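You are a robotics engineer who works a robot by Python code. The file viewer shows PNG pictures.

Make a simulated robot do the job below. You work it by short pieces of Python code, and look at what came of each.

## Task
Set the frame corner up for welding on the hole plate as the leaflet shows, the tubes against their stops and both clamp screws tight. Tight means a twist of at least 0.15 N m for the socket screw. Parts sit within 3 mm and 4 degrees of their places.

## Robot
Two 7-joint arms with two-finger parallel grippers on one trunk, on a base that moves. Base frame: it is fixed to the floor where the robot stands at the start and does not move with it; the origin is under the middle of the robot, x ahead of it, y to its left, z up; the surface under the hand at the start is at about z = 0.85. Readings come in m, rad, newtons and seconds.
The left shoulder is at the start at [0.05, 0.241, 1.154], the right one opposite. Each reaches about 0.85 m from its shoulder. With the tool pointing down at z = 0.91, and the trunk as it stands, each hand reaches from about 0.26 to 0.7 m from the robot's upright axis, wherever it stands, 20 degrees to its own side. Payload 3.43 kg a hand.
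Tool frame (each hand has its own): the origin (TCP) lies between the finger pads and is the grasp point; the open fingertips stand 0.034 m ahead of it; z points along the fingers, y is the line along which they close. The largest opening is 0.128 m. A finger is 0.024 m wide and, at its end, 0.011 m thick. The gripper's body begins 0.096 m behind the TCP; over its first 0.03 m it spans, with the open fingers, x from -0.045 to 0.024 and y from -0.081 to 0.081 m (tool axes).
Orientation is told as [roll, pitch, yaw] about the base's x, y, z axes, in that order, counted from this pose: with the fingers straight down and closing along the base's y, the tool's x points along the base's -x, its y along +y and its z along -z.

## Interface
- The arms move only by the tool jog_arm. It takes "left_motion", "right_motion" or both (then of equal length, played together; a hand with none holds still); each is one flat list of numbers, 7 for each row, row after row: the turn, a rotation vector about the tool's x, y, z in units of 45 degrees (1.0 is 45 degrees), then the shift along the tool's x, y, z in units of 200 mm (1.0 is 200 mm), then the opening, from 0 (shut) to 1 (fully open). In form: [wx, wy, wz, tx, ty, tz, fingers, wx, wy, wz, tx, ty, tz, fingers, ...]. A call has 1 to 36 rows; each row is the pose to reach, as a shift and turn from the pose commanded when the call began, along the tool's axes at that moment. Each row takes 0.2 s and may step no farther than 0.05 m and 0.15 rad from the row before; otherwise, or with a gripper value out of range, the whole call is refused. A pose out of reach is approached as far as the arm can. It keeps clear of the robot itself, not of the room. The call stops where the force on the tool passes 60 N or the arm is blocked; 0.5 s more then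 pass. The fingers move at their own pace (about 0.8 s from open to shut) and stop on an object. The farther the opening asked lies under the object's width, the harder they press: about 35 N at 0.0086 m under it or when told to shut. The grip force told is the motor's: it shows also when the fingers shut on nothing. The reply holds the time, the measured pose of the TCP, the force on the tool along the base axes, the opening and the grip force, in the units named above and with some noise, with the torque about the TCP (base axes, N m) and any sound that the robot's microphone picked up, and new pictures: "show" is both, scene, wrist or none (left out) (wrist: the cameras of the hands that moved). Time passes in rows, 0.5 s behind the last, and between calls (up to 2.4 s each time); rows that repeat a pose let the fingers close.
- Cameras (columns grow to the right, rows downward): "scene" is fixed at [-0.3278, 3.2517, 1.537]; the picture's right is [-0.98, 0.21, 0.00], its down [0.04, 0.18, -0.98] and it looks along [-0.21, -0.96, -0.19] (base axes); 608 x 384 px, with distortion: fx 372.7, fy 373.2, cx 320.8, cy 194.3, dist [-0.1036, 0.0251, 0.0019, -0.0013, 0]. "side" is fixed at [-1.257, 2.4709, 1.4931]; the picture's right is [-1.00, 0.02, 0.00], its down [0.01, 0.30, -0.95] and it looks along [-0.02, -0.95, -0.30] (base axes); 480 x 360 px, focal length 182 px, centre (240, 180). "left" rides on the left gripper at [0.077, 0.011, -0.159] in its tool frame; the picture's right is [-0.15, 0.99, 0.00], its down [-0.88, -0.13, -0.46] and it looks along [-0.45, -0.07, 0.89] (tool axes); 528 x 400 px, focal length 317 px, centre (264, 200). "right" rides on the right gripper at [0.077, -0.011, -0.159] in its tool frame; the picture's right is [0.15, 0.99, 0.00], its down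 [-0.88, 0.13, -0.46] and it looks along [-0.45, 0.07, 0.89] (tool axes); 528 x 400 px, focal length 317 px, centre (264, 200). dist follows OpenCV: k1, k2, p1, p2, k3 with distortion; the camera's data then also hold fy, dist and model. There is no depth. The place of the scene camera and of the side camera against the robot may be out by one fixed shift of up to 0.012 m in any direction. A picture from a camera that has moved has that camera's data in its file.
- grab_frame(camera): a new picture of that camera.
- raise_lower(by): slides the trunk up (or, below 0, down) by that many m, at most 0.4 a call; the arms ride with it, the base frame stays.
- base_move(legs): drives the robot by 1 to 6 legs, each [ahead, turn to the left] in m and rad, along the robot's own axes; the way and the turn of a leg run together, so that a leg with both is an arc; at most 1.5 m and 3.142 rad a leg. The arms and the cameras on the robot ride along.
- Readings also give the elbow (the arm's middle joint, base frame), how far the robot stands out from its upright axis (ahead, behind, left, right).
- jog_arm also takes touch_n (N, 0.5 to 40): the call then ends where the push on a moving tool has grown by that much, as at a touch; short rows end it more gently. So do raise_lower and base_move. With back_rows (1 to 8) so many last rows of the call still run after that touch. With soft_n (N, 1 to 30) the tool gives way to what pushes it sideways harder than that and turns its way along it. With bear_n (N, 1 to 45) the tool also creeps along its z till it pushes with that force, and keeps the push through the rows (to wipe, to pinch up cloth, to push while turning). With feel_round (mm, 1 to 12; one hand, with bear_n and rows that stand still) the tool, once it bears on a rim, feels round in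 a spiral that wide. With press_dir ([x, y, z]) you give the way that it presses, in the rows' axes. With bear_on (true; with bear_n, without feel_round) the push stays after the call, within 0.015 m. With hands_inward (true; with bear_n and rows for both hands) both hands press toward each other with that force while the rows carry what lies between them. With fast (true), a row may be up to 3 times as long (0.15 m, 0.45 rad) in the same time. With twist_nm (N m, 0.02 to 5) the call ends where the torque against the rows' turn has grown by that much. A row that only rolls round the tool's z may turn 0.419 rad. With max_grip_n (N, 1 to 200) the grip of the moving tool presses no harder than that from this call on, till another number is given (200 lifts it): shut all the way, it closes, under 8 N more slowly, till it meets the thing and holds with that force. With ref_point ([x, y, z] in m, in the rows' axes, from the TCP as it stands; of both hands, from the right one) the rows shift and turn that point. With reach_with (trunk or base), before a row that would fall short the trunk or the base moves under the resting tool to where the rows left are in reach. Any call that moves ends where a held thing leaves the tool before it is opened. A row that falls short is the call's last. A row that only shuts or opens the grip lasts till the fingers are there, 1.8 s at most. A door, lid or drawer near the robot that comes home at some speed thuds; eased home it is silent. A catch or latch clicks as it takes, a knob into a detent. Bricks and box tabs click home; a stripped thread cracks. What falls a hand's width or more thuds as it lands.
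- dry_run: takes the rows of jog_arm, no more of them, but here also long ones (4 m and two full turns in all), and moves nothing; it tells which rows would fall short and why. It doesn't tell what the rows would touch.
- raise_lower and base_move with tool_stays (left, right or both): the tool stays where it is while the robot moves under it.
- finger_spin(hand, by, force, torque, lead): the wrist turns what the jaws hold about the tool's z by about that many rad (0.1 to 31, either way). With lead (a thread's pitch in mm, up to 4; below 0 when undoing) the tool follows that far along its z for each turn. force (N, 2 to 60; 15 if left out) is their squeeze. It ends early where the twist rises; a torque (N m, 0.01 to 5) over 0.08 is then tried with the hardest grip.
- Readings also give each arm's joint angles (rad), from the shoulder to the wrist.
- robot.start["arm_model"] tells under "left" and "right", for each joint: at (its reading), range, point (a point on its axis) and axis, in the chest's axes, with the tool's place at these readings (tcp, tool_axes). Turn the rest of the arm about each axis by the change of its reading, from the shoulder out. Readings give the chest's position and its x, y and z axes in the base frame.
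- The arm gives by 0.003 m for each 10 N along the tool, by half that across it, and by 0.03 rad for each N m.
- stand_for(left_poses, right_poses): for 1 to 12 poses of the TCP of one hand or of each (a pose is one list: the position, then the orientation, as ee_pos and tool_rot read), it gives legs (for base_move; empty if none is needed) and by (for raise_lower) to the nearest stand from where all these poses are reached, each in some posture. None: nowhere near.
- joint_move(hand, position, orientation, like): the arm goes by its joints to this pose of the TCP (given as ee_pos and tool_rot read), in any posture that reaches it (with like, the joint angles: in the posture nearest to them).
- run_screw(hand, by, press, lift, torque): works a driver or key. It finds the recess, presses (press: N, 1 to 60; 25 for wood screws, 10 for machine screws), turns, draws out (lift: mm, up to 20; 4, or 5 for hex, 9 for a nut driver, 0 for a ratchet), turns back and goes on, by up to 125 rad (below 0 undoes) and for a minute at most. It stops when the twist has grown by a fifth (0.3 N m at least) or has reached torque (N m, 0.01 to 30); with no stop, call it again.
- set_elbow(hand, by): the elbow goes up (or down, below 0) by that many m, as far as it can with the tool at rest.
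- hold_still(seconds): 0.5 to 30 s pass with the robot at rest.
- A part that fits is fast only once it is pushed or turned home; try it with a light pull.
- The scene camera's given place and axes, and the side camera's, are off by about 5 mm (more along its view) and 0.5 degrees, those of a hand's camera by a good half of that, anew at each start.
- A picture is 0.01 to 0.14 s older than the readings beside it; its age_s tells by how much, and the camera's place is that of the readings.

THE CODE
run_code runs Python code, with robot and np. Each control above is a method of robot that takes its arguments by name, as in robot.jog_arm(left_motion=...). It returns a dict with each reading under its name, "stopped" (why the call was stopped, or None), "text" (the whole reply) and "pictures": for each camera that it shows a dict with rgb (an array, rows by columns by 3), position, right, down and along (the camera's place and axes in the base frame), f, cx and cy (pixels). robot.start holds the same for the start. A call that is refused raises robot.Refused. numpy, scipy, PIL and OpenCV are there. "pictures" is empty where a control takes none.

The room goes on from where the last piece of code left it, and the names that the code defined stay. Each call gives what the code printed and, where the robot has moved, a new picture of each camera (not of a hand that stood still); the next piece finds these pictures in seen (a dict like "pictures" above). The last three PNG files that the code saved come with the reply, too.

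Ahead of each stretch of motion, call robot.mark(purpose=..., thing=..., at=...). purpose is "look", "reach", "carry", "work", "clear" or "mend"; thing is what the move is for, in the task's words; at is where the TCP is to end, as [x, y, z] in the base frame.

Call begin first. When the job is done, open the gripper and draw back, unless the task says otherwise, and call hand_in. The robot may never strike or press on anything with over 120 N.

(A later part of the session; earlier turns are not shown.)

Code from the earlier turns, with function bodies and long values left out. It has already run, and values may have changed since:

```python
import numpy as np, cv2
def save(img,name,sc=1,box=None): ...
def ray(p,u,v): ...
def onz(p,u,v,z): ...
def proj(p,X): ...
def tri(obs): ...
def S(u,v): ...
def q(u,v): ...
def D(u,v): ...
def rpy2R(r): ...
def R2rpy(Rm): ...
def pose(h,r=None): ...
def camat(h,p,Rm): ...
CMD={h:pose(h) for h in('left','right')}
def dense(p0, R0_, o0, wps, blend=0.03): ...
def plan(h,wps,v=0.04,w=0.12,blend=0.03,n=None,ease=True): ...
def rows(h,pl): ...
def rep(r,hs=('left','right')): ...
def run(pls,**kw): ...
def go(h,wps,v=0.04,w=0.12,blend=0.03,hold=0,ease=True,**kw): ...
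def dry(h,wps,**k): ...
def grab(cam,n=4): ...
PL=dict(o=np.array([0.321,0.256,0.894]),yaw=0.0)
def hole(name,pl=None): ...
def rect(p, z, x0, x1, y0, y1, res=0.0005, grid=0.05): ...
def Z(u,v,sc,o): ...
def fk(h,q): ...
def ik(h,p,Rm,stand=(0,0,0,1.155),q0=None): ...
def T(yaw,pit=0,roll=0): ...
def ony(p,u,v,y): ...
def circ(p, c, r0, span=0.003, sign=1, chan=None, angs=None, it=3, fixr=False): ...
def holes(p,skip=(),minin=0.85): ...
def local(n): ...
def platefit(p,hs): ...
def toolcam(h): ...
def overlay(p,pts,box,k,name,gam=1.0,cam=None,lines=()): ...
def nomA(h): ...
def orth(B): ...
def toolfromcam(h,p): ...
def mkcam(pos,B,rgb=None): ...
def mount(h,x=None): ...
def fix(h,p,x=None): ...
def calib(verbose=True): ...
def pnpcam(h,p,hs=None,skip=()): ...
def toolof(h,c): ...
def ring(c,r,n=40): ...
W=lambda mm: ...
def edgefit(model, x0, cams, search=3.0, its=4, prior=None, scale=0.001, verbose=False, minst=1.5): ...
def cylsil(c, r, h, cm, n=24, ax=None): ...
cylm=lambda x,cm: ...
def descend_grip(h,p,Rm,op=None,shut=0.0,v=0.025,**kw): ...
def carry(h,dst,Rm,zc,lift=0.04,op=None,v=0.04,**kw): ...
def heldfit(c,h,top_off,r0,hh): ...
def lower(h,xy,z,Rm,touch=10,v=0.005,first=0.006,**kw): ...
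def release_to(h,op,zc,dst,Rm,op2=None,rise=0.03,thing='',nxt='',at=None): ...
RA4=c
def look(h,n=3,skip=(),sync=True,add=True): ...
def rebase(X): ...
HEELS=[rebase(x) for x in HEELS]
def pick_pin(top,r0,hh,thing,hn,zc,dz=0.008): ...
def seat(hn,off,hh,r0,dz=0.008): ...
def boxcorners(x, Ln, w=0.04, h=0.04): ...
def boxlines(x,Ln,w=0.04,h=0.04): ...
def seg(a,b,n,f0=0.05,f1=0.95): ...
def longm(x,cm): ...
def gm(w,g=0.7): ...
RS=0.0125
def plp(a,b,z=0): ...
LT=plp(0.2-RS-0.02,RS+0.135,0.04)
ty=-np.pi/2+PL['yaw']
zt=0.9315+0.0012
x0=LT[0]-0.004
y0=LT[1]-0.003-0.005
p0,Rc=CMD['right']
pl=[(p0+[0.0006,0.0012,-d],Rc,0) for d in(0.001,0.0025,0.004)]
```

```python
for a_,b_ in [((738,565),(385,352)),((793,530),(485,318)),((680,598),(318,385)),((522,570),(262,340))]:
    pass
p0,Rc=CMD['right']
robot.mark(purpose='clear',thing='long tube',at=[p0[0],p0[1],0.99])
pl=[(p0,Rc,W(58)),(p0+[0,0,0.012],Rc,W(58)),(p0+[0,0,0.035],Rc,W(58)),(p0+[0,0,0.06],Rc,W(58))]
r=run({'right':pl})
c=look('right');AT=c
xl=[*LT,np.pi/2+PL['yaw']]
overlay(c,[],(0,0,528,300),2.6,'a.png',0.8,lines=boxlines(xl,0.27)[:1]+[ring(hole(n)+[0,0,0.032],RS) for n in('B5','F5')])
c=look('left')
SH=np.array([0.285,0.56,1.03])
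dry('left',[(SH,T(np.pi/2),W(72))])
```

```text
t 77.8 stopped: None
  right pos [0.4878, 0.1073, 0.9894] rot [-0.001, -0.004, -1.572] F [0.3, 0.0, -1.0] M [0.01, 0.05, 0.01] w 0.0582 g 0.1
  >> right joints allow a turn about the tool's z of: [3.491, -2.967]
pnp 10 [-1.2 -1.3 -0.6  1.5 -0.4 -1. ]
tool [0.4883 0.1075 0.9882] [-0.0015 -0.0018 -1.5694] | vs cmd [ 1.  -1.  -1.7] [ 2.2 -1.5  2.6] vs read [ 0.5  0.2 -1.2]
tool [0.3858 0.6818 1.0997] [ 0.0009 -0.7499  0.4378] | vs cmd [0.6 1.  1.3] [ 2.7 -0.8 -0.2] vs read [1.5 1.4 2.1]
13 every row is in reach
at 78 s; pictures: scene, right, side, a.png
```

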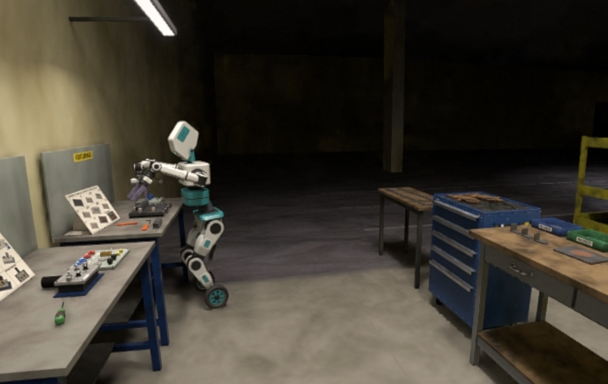

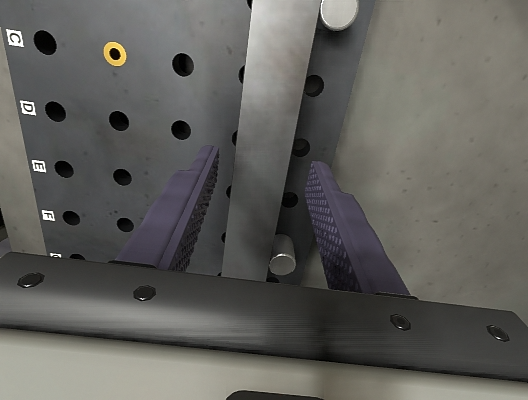

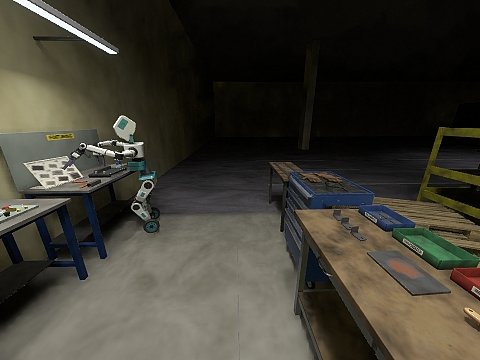

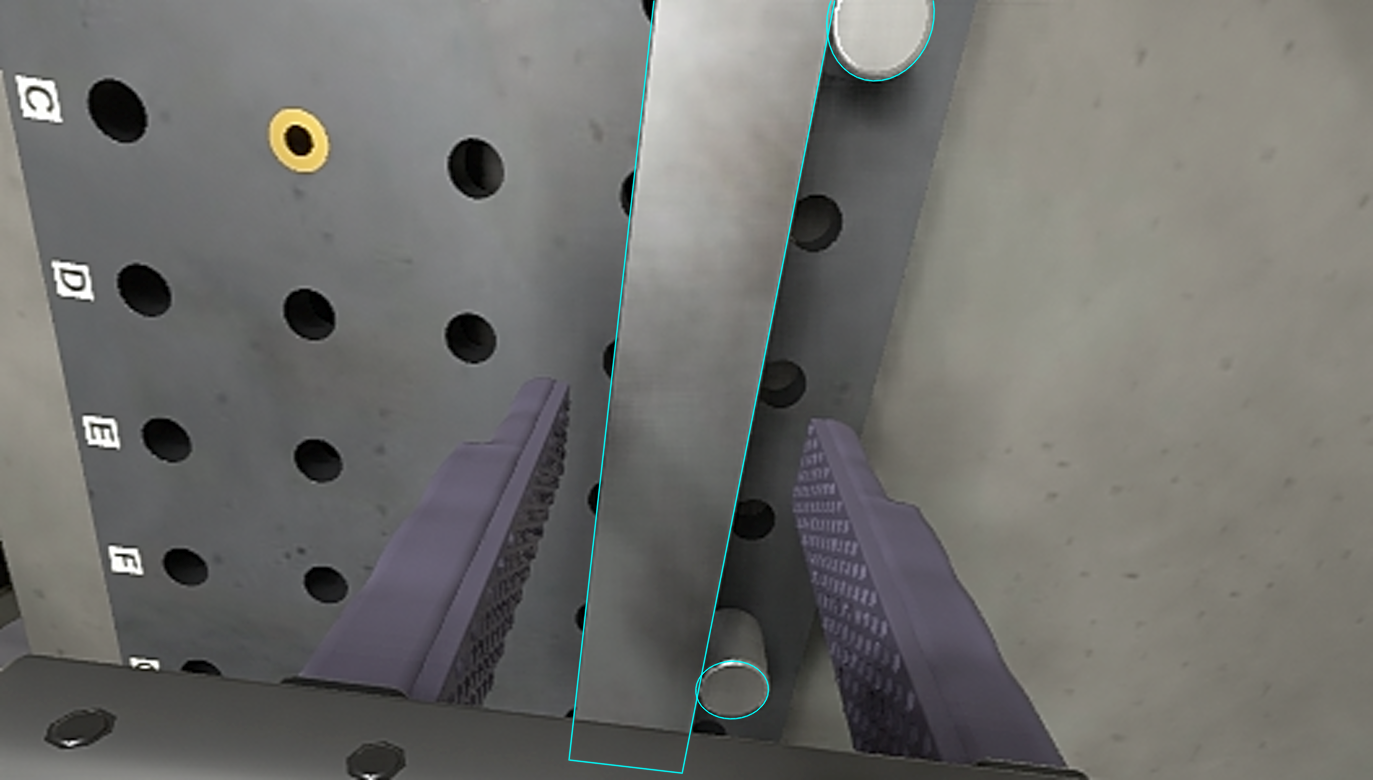

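```python
robot.mark(purpose='reach',thing='short tube',at=[0.285,0.57,0.89])
pr=plan('right',[(np.array([0.49,0.0,1.01]),None,None),(HEELS[0]+[0,0,0.065],T(0),W(52))],blend=0.08)
wp=[(np.array([0.31,0.60,1.07]),T(1.25,-0.2),W(85)),(SH,T(np.pi/2),W(72))]
pr=plan('right',[(HEELS[0]+[0,0,0.067],T(0),W(52))])
pl=plan('left',[(SH,T(np.pi/2),W(72))],n=len(pr))
r=run({'right':pr,'left':pl})
c=look('left');LS=c
save(rect(c,0.8883,0.2,0.5,0.4,0.75,0.0004,0.02),'a.png')
save(rect(c,0.8603,0.2,0.62,0.33,0.75,0.0004,0.02),'b.png')
```

```text
t 81.5 stopped: None
  right pos [0.5088, -0.2243, 1.0008] rot [0.005, -0.001, 0.002] F [-0.7, -0.6, -0.5] M [-0.01, -0.02, 0.01] w 0.0518 g 0.1
  left pos [0.2848, 0.5587, 1.0275] rot [0.0, 0.002, 1.571] F [-0.1, 0.0, -0.4] M [-0.01, 0.0, 0.0] w 0.076 g 0.0
  >> left joints allow a turn about the tool's z of: [1.396, -4.363] | right joints allow a turn about the tool's z of: [5.061, -0.873]
tool [0.2849 0.5578 1.0284] [-0.0024  0.0011  1.5693] | vs cmd [-0.1 -2.2 -1.6] [-1.1 -2.4 -1.5] vs read [ 0.1 -0.9  0.9]
at 82 s; pictures: scene, right, left, side, a.png, b.png
```

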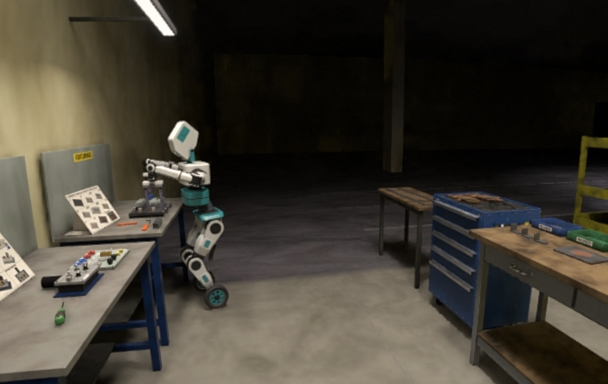

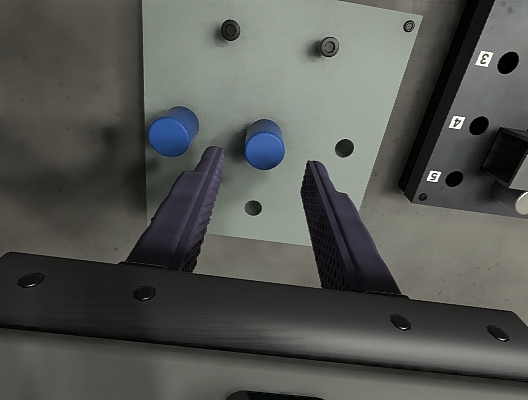

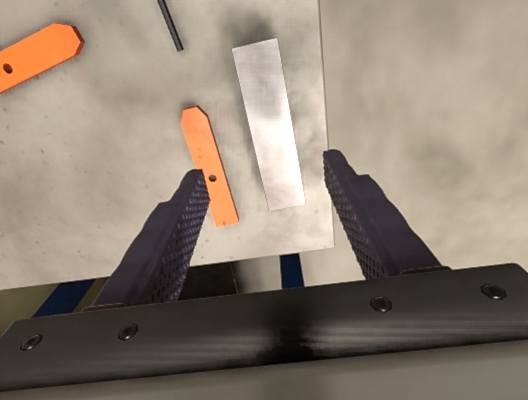

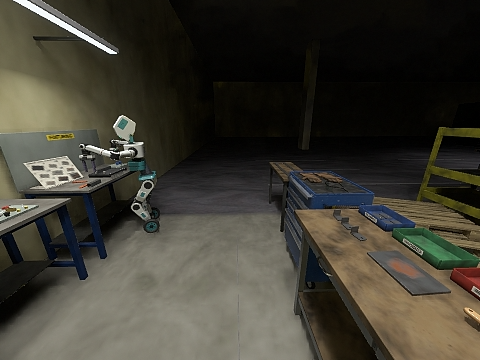

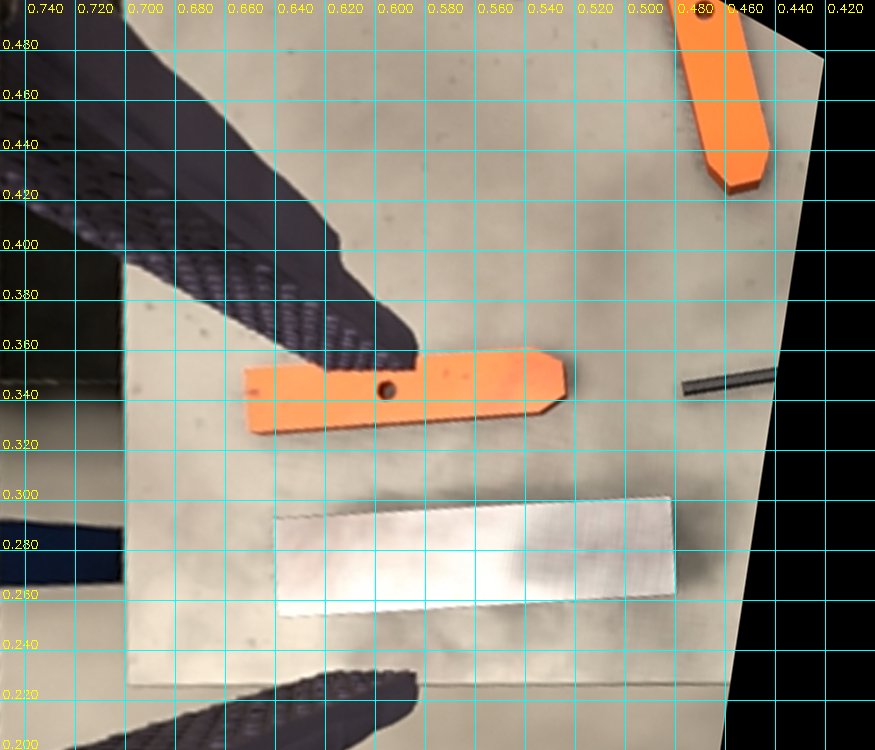

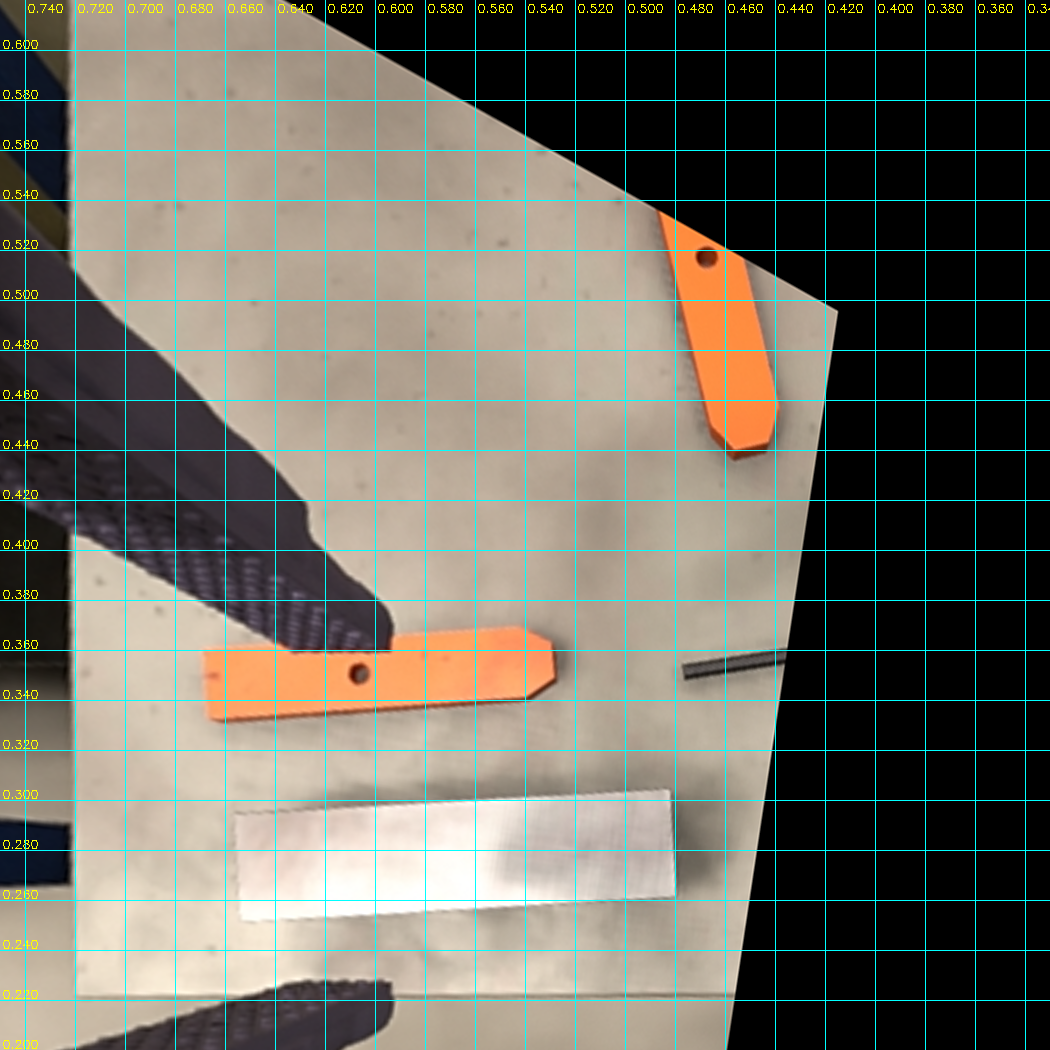

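```python
def topm(x,cm):
    C=boxcorners(x[:4],x[4],x[5])
    S_=[seg(C[3],C[0],30),seg(C[2],C[1],30),seg(C[2],C[3],12,0.1,0.9),seg(C[0],C[1],12,0.1,0.9)]
    return np.vstack([a for a,b in S_]),np.vstack([b for a,b in S_])
XS,e,n=edgefit(topm,[0.2774,0.5603,0.8883,np.pi/2+0.057,0.16,0.04],[LS],prior=[0.01,0.01,0.0005,0.05,0.002,0.001]);print(XS,e,n)
u=np.array([np.cos(XS[3]),np.sin(XS[3]),0])
g=np.array([XS[0],XS[1],0.8483+0.008+0.034])+0.016*u
r=descend_grip('left',g,T(XS[3]),W(60),v=0.03)
c=look('left',sync=False);GS=c
overlay(c,[],(0,0,528,300),2.6,'a.png',1.2,lines=boxlines(XS[:4],0.16)[:1])
```

```text
[0.2776 0.5603 0.8883 1.6303 0.1594 0.0392] 0.10078421757192765 90
t 84.1 stopped: None
  left pos [0.276, 0.5794, 0.8911] rot [0.003, 0.003, 1.632] F [0.0, 0.3, 0.2] M [0.03, 0.02, -0.01] w 0.0396 g 35.1
  >> left joints allow a turn about the tool's z of: [1.396, -4.363]
tool [0.2758 0.577  0.8903] [0.0019 0.0022 1.6308] | vs cmd [-0.8  0.7  0. ] [-2.3  1.7  0.5] vs read [-0.2 -2.4 -0.8]
at 84 s; pictures: scene, left, side, a.png
```

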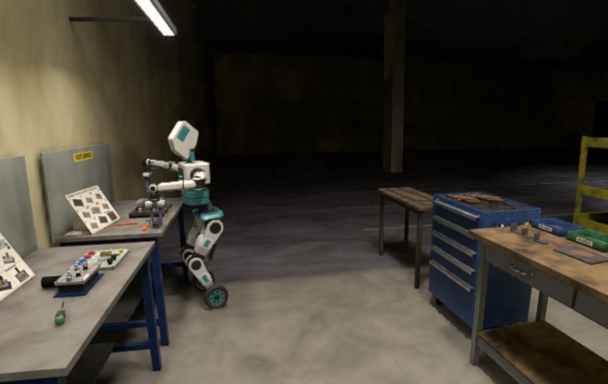

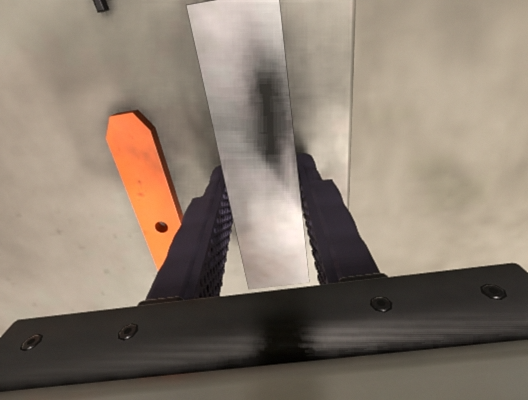

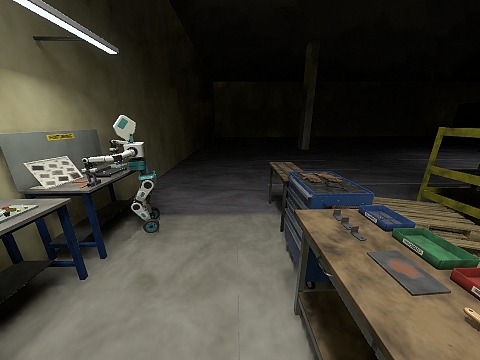

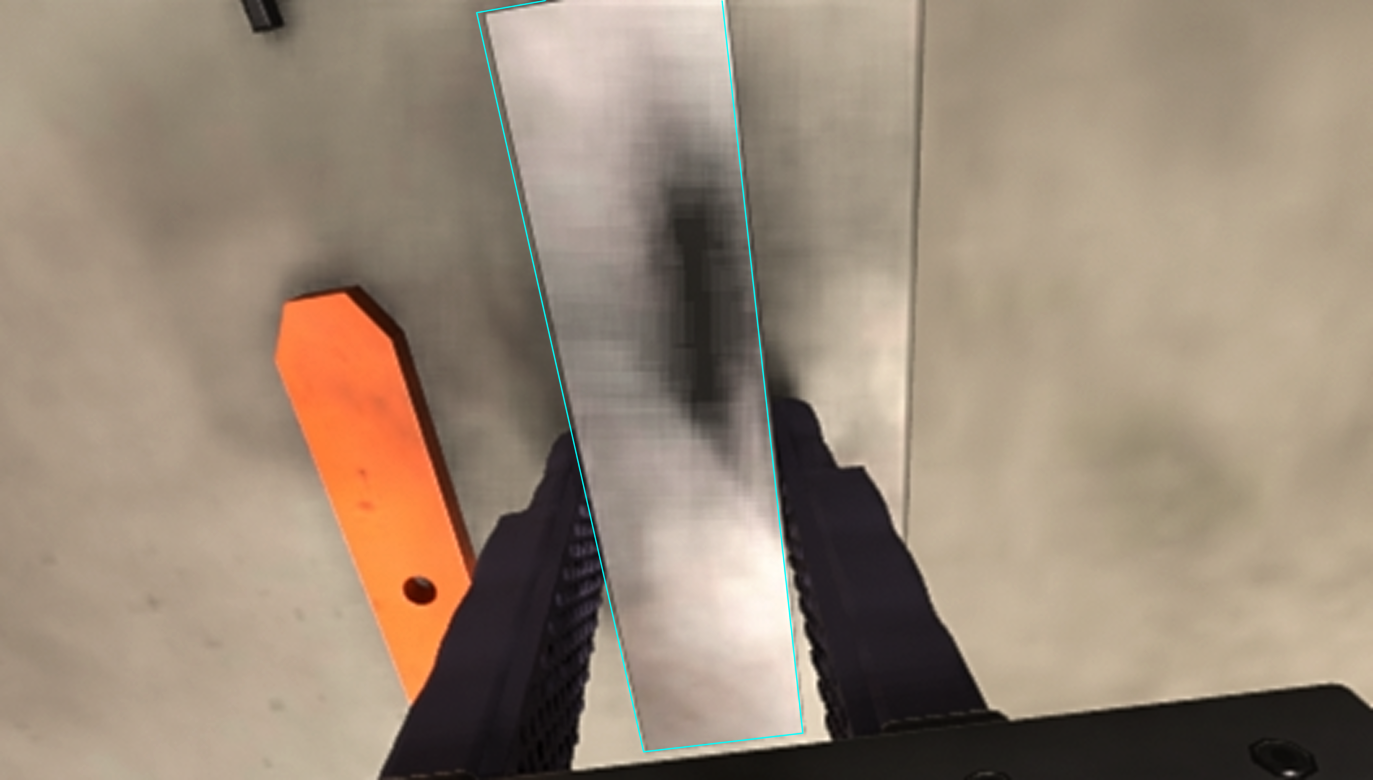

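```python
STp=plp(0.2-RS-0.04-0.08,RS+0.02,0.04);print(STp)
dst=np.array([STp[0]+0.0167-0.006,STp[1]-0.005,0.977])
robot.mark(purpose='carry',thing='short tube to stops A2 and A4',at=[STp[0]+0.0167,STp[1],0.931])
r=carry('left',dst,T(PL['yaw']),1.0,lift=0.02,v=0.04)
c=look('left');HS=c
a,Rm=c['tool']
xs,e,n=edgefit(topm,[*(a+Rm@[0.0167,0,0.002]),R2rpy(Rm)[2],0.1597,0.0395],[c],prior=[0.01,0.01,0.001,0.05,0.0005,0.0005]);print(xs,e,n,'rel',Rm.T@(xs[:3]-a))
overlay(c,[],(0,0,528,300),2.6,'a.png',1.0,lines=boxlines(xs[:4],0.16)[:1]+boxlines(xl,0.27)[:1]+[ring(hole(n)+[0,0,0.032],RS) for n in('A2','A4','B5')])
```

```text
[0.3866 0.2237 0.9283]
t 88.6 stopped: None
  left pos [0.4003, 0.2191, 0.9767] rot [0.001, -0.007, -0.002] F [0.0, 0.5, -4.9] M [0.01, -0.08, 0.0] w 0.0396 g 34.6
  >> left joints allow a turn about the tool's z of: [0.873, -5.061]
pnp 11 [ 0.5  1.  -0.8  1.   2.1 -0.1]
tool [0.3986 0.2202 0.977 ] [ 0.0021 -0.0018 -0.0003] | vs cmd [ 1.3  1.5 -0. ] [ 2.1 -1.8 -2.4] vs read [-1.7  1.1  0.3]
[ 0.3827  0.2204  0.9784 -0.0026  0.1598  0.0388] 0.18146868203059685 80 rel [ 0.0159  0.0003 -0.0015]
at 89 s; pictures: scene, left, side, a.png
```

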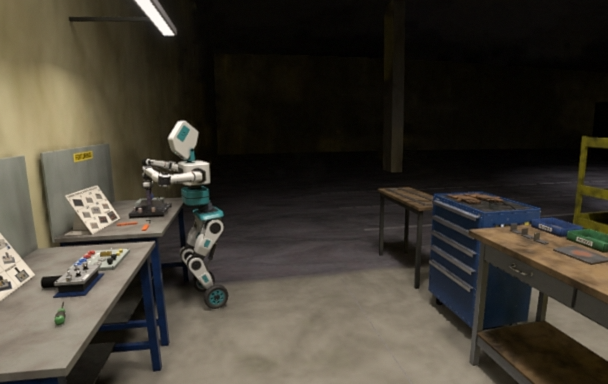

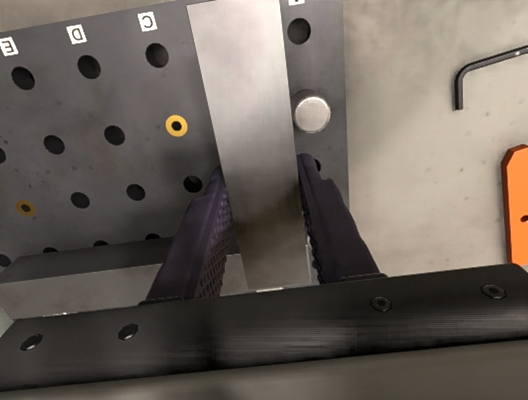

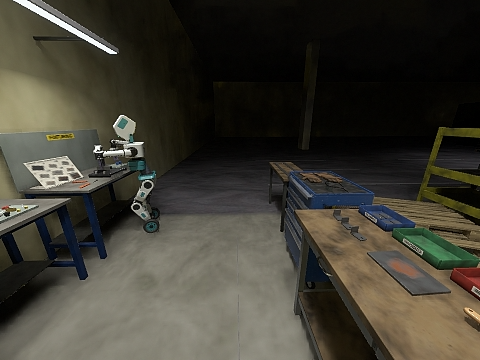

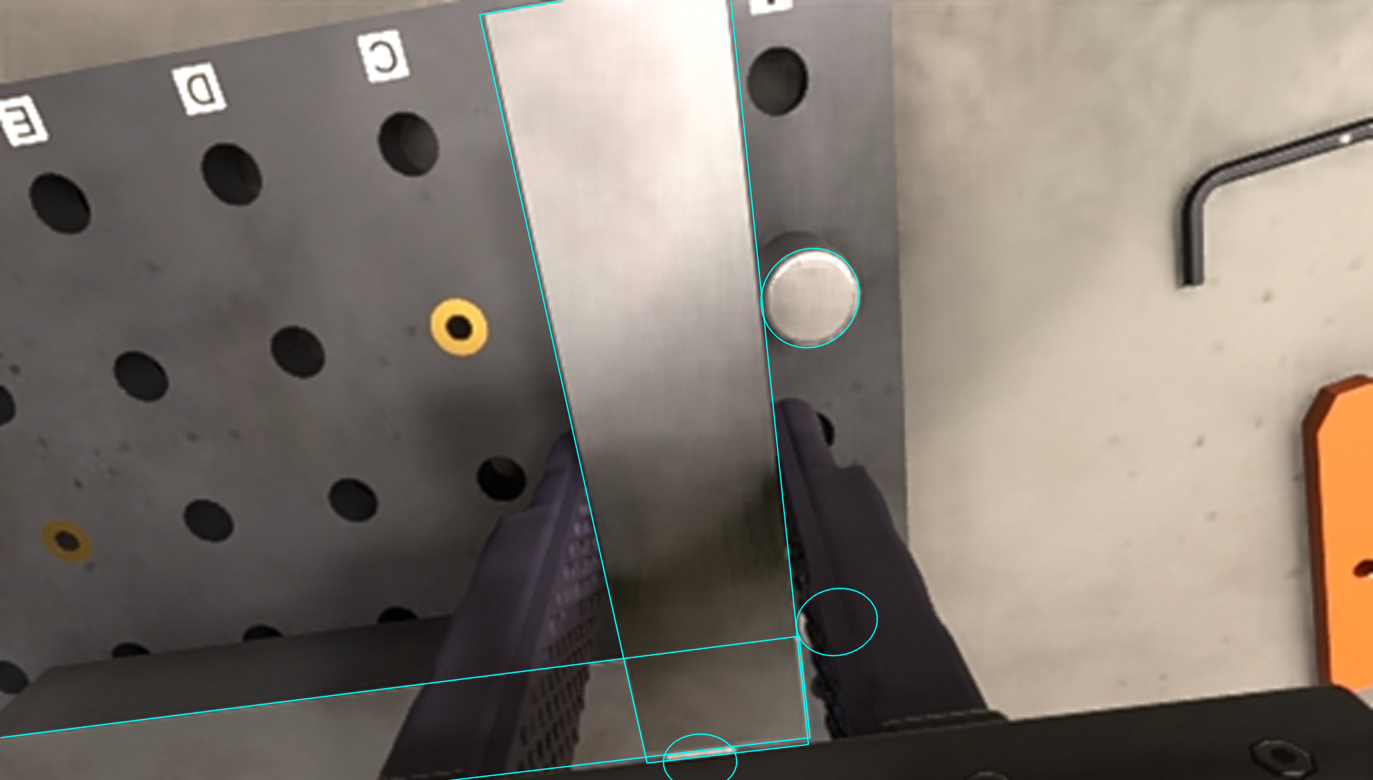

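```python
p0,Rc=CMD['left'];Rc=T(PL['yaw']+0.002,0.001)
zt=0.9303+0.0015
xg=STp[0]+0.0167-0.0025;yg=STp[1]
pl=plan('left',[(np.array([xg-0.001,yg-0.0035,zt+0.003]),Rc)],v=0.012,ease=False)
pl+=[(np.array([xg,yg+d,zt]),Rc,0) for d in(-0.002,-0.0005,0.0005,0.0015,0.0022)]
r=run({'left':pl},touch_n=6)
c=look('left',sync=False)
overlay(c,[],(130,0,400,300),4,'a.png',1.0,lines=boxlines([*STp,PL['yaw']],0.16)[:1]+boxlines(xl,0.27)[:1]+[ring(hole(n)+[0,0,0.032],RS) for n in('A2','A4','B5')])
```

```text
t 91.4 stopped: None
  left pos [0.4003, 0.2244, 0.9314] rot [-0.002, 0.003, 0.004] F [0.6, -3.8, -3.9] M [-0.11, -0.06, 0.14] w 0.0396 g 34.8
  >> left joints allow a turn about the tool's z of: [0.873, -5.061]
pnp 8 [ 0.9 -1.1 -0.7  1.7  0.2 -0.7]
tool [0.4002 0.2241 0.9324] [-0.0005  0.0035  0.0005] | vs cmd [-0.7 -1.8  0.6] [-0.5  2.5 -3.7] vs read [-0.1 -0.3  1. ]
at 91 s; pictures: scene, left, side, a.png
```

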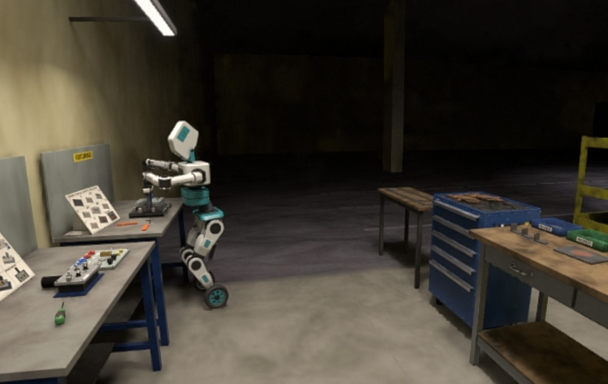

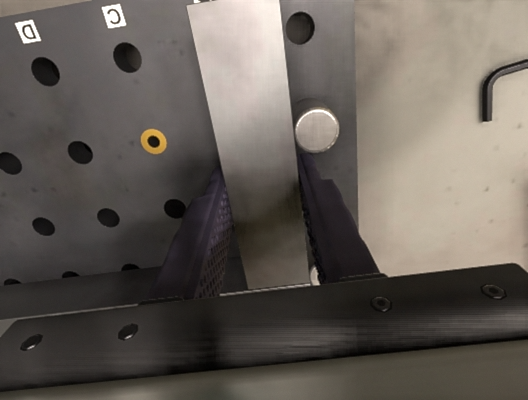

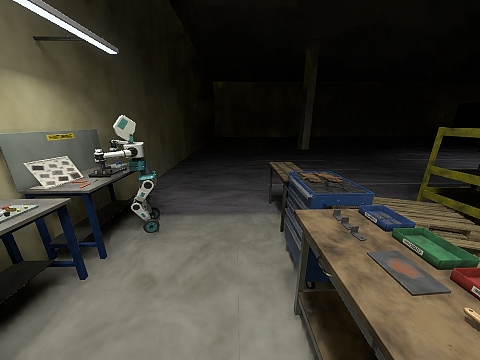

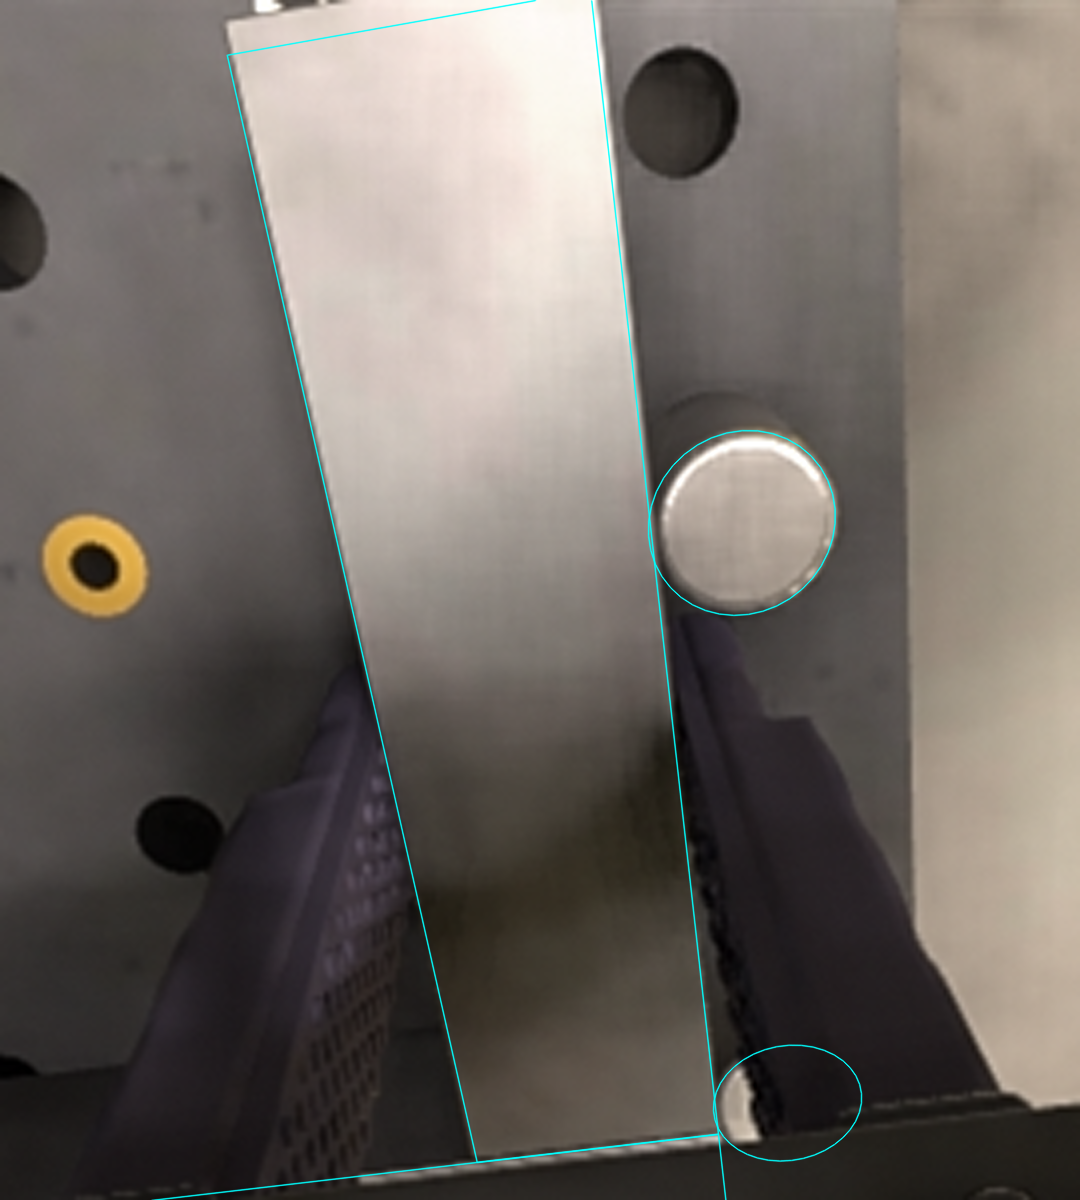

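```python
p0,Rc=CMD['left']
pl=[(p0+[d,-0.0004,-0.0005],Rc,0) for d in(0.0012,0.0024,0.0032,0.004,0.0048)]
r=run({'left':pl},touch_n=4)
c=look('left',sync=False)
overlay(c,[],(130,0,400,300),4,'a.png',1.0,lines=boxlines([*STp,PL['yaw']],0.16)[:1]+boxlines(xl,0.27)[:1]+[ring(hole(n)+[0,0,0.032],RS) for n in('A2','A4','B5')])
```

```text
t 93.2 stopped: stopped in row 5 (left hand): the force on the tool changed by as much as was asked; the commanded pose now lies on the row's line, as far along as the tool got
  left pos [0.4043, 0.2249, 0.9308] rot [-0.005, 0.002, 0.006] F [-1.4, -2.3, -4.9] M [-0.09, -0.09, 0.07] w 0.0396 g 35.0
  >> left joints allow a turn about the tool's z of: [0.698, -5.061] | stopped in row 5 (left hand): the force on the tool changed by as much as was asked; the commanded pose now lies on the row's line, as far along as the tool got
pnp 7 [ 0.7  0.6  0.1  0.9  0.3 -0.2]
tool [0.4035 0.2245 0.9315] [-0.005   0.0046  0.0047] | vs cmd [-0.8 -0.4  0.7] [-0.   2.6 -1.3] vs read [-0.8 -0.4  0.7]
at 93 s; pictures: scene, left, side, a.png
```

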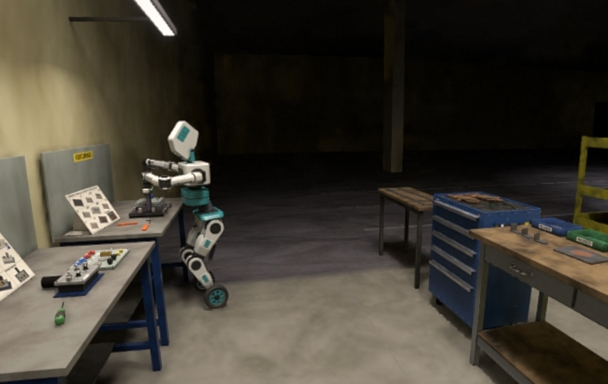

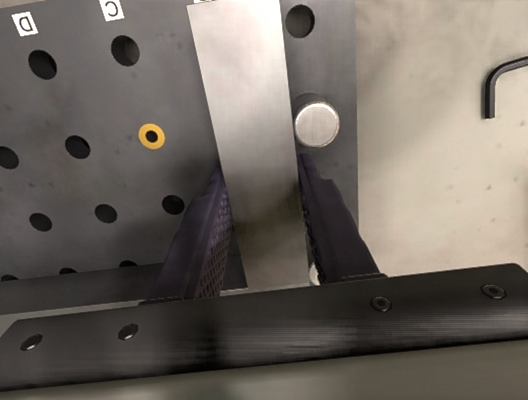

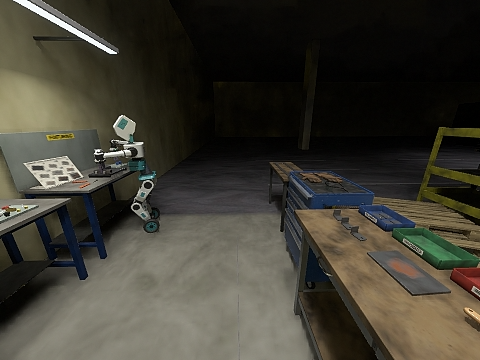

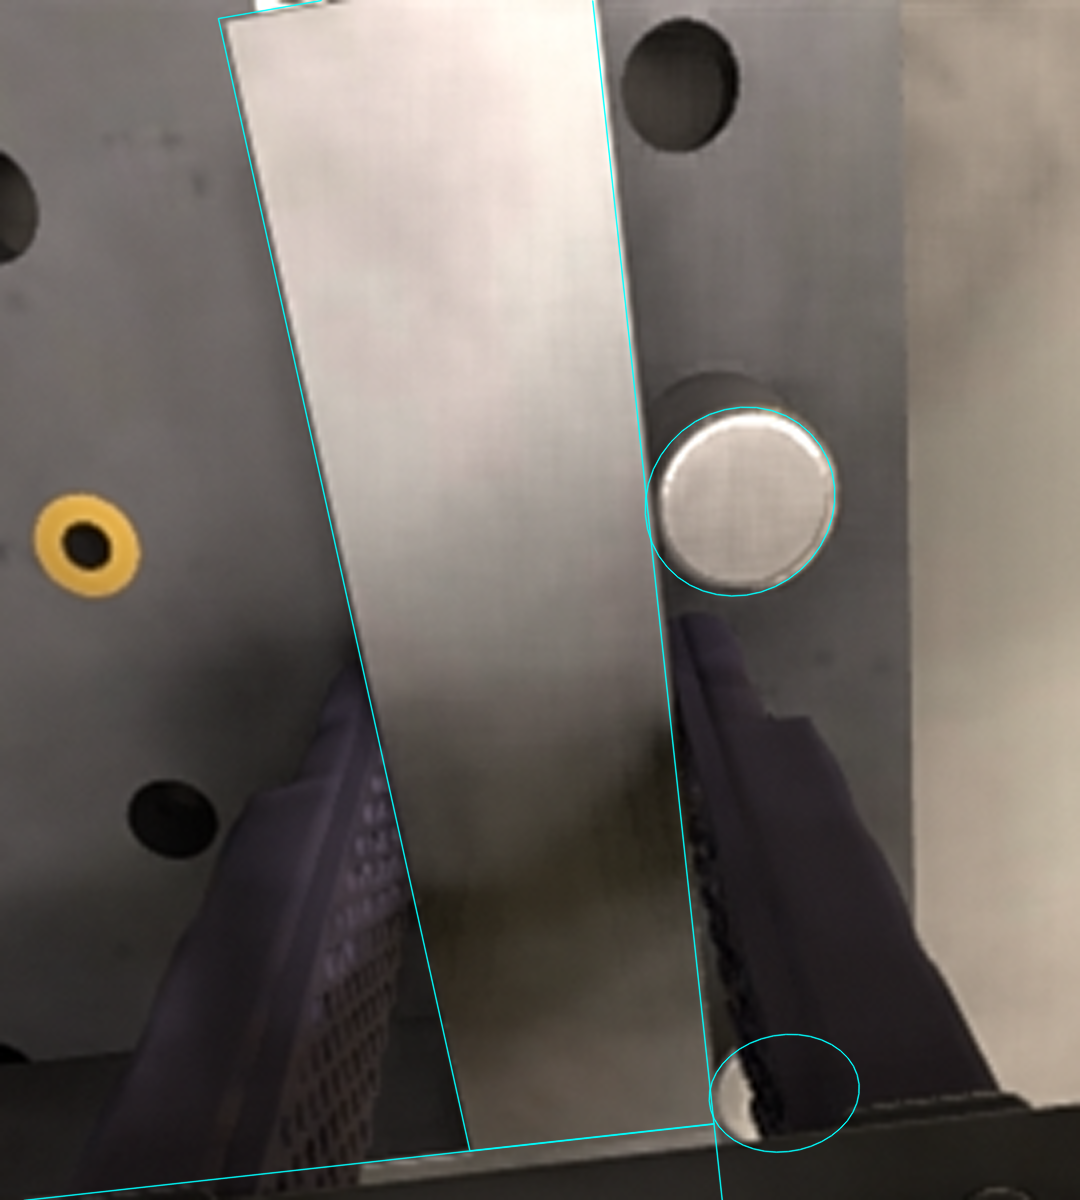

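```python
p0,Rc=CMD['left']
pl=[(p0+[0.0002,0.0003,-d],Rc,0) for d in(0.0012,0.003)]
r=run({'left':pl})
assert r['left_force'][2]>-2.5
p0,Rc=CMD['left']
robot.mark(purpose='clear',thing='short tube',at=[p0[0],p0[1],0.99])
pl=[(p0,Rc,W(56)),(p0+[0,0,0.012],Rc,W(56)),(p0+[0,0,0.04],Rc,W(56)),(p0+[0,0,0.07],Rc,W(56))]
r=run({'left':pl})
c=look('left');AS=c
overlay(c,[],(0,0,528,300),2.6,'a.png',1.0,lines=boxlines([*STp,PL['yaw']],0.16)[:1]+boxlines(xl,0.27)[:1]+[ring(hole(n)+[0,0,0.032],RS) for n in('A2','A4','B5')])
```

```text
t 93.7 stopped: None
  left pos [0.4053, 0.2242, 0.9293] rot [-0.009, 0.002, 0.006] F [-1.7, -4.4, -3.4] M [-0.1, -0.06, 0.09] w 0.0396 g 35.2
  >> left joints allow a turn about the tool's z of: [0.698, -5.061]
Traceback (most recent call last):
  File "code46", line 5, in <module>
    assert r['left_force'][2]>-2.5
           ^^^^^^^^^^^^^^^^^^^^^^^
AssertionError
at 94 s; pictures: scene, side
```

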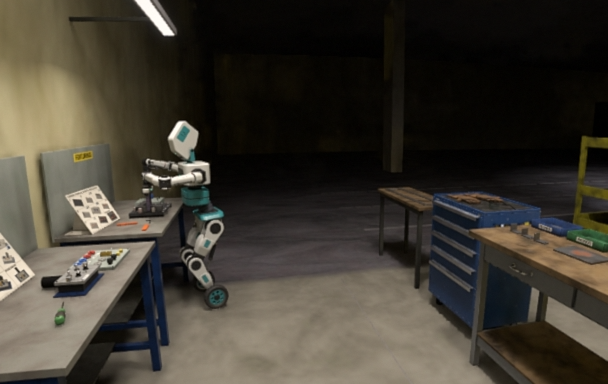

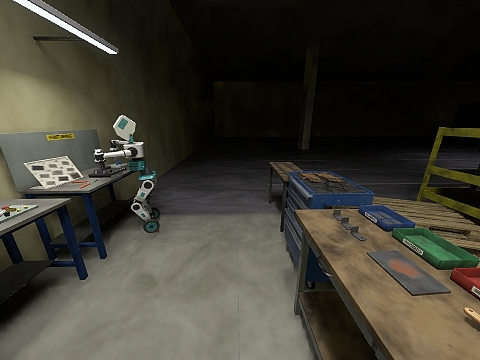

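```python
p0,Rc=CMD['left']
r=run({'left':[(p0+[0,-0.0003,-0.0017],Rc,0)]})
p0,Rc=CMD['left']
robot.mark(purpose='clear',thing='short tube',at=[p0[0],p0[1],0.995])
pl=[(p0,Rc,W(56)),(p0+[0,0,0.012],Rc,W(56)),(p0+[0,0,0.04],Rc,W(56)),(p0+[0,0,0.07],Rc,W(56))]
r=run({'left':pl})
c=look('left');AS=c
overlay(c,[],(0,0,528,300),2.6,'a.png',1.0,lines=boxlines([*STp,PL['yaw']],0.16)[:1]+boxlines(xl,0.27)[:1]+[ring(hole(n)+[0,0,0.032],RS) for n in('A2','A4','B5')])
```

```text
t 94.1 stopped: None
  left pos [0.4053, 0.2242, 0.9289] rot [-0.005, 0.0, 0.006] F [-1.6, -2.3, -0.5] M [-0.01, -0.13, 0.08] w 0.0396 g 35.1
  >> left joints allow a turn about the tool's z of: [0.698, -5.061]
t 96.2 stopped: None
  left pos [0.4036, 0.2248, 0.9972] rot [-0.005, 0.001, 0.005] F [1.0, 0.1, 0.4] M [-0.01, 0.01, 0.01] w 0.0556 g 0.1
  >> left joints allow a turn about the tool's z of: [0.873, -5.236]
pnp 11 [ 0.8 -1.3 -0.4 -0.4  1.  -1.8]
tool [0.4025 0.2247 0.9977] [-0.0044  0.0042  0.0039] | vs cmd [-2.  -0.2  1.6] [ 0.5  2.2 -2.1] vs read [-1.1 -0.1  0.5]
at 96 s; pictures: scene, left, side, a.png
```

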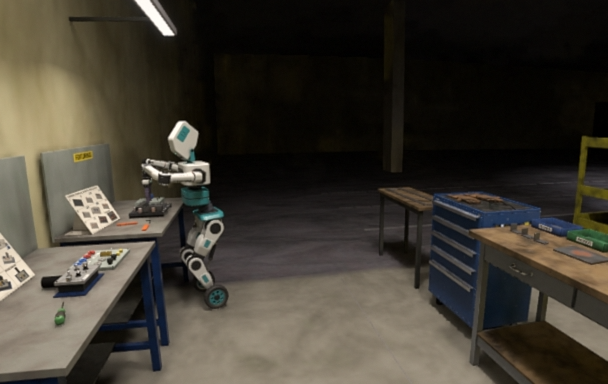

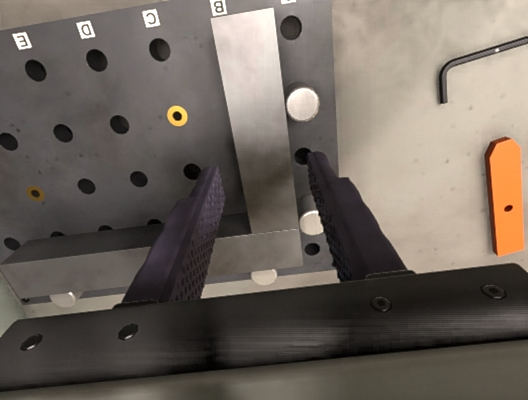

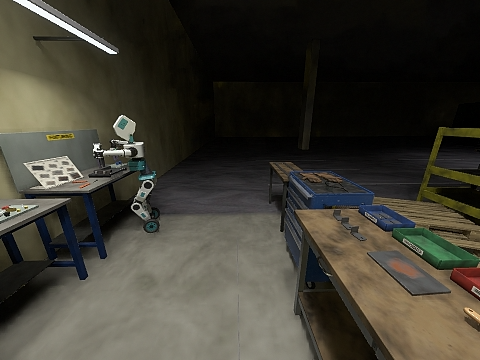

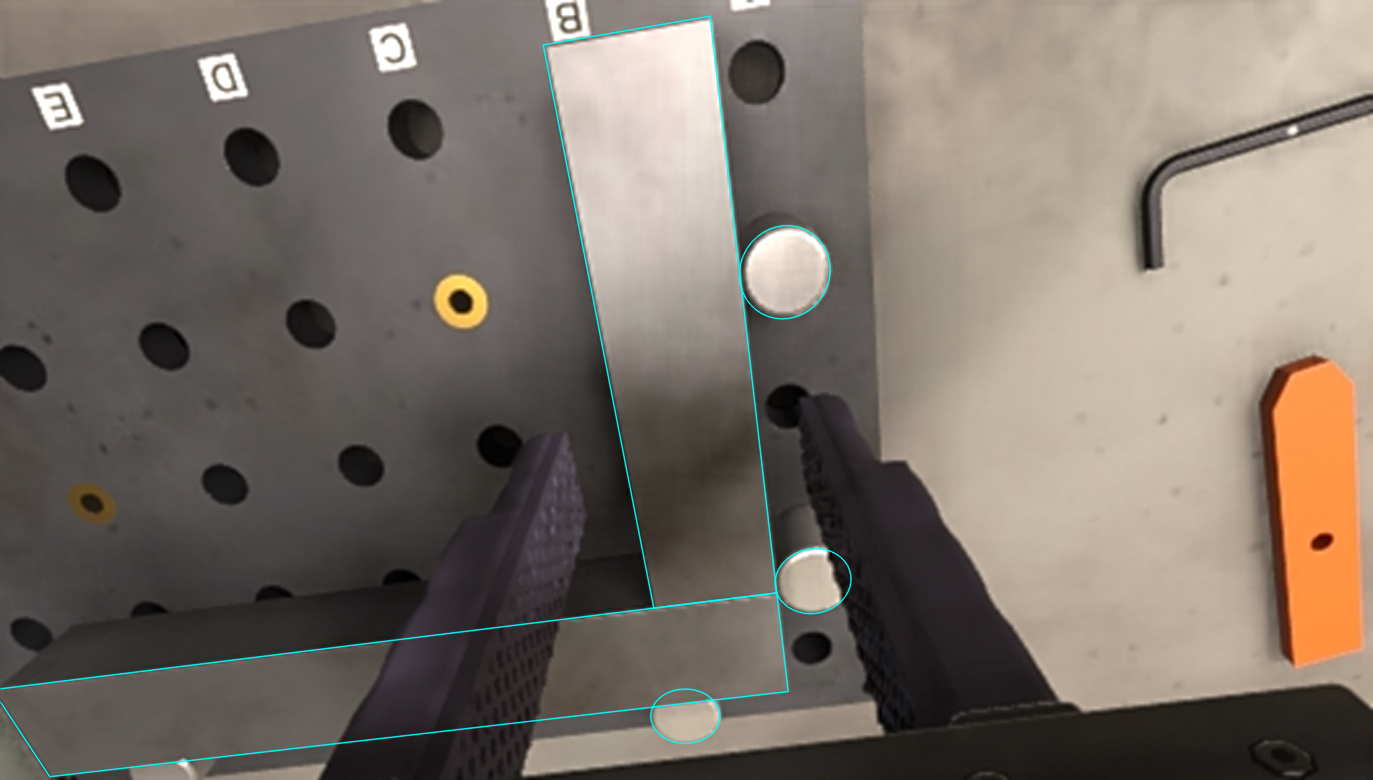

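```python
def strappoly(x,dims):
    # x: hole x,y, ztop, direction of the nose ; dims: nose, tail, width, tip width, chamfer length
    n_,t_,w_,tw,cl=dims;u=np.array([np.cos(x[3]),np.sin(x[3]),0]);v=np.array([-u[1],u[0],0]);c_=np.array(x[:3])
    return np.array([c_+a*u+b*v for a,b in((-t_,w_/2),(n_-cl,w_/2),(n_,tw/2),(n_,-tw/2),(n_-cl,-w_/2),(-t_,-w_/2))])
def strapm_(x,dims,cm,rh=0.0045):
    Pp=strappoly(x,dims);S_=[seg(Pp[i],Pp[(i+1)%6],n,0.1,0.9) for i,n in enumerate((24,5,6,5,24,10))]
    A=np.linspace(0,2*np.pi,16,endpoint=False)
    S_.append((np.array(x[:3])+rh*np.stack([np.cos(A),np.sin(A),0*A],1),np.stack([-np.sin(A),np.cos(A),0*A],1)))
    return np.vstack([a for a,b in S_]),np.vstack([b for a,b in S_])
DIM=[0.08,0.062,0.028,0.015,0.012]
RA4b=pnpcam('right',RA4['raw'])[0]
sm=lambda x,cm:strapm_(x[:4],x[4:9],cm,x[9])
x1,e,n=edgefit(sm,[0.517,0.4675,0.8603,np.pi+0.22]+DIM+[0.0045],[AS,RA4b,LS],prior=[0.01,0.01,0.003,0.05]+[0.002]*5+[0.001],search=4,its=6);print(x1,e,n)
x2,e,n=edgefit(sm,[0.3505,0.6065,0.8603,-np.pi/2+0.07]+DIM+[0.0045],[GS,LS],prior=[0.01,0.01,0.003,0.05]+[0.002]*5+[0.001],search=4,its=6);print(x2,e,n)
overlay(AS,sm(x1,AS)[0],(440,120,528,270),6,'a.png');overlay(RA4b,sm(x1,RA4b)[0],(420,130,528,290),6,'b.png');overlay(GS,sm(x2,GS)[0],(80,90,220,280),5,'c.png')
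```

```text
[0.5183 0.4673 0.8585 3.375  0.0782 0.0611 0.028  0.0138 0.0121 0.0042] 0.190057192910877 250
[ 0.3514  0.6086  0.8558 -1.5006  0.0791  0.0635  0.028   0.0144  0.0117  0.0043] 0.149091359383281 186
at 96 s; pictures: a.png, b.png, c.png
```

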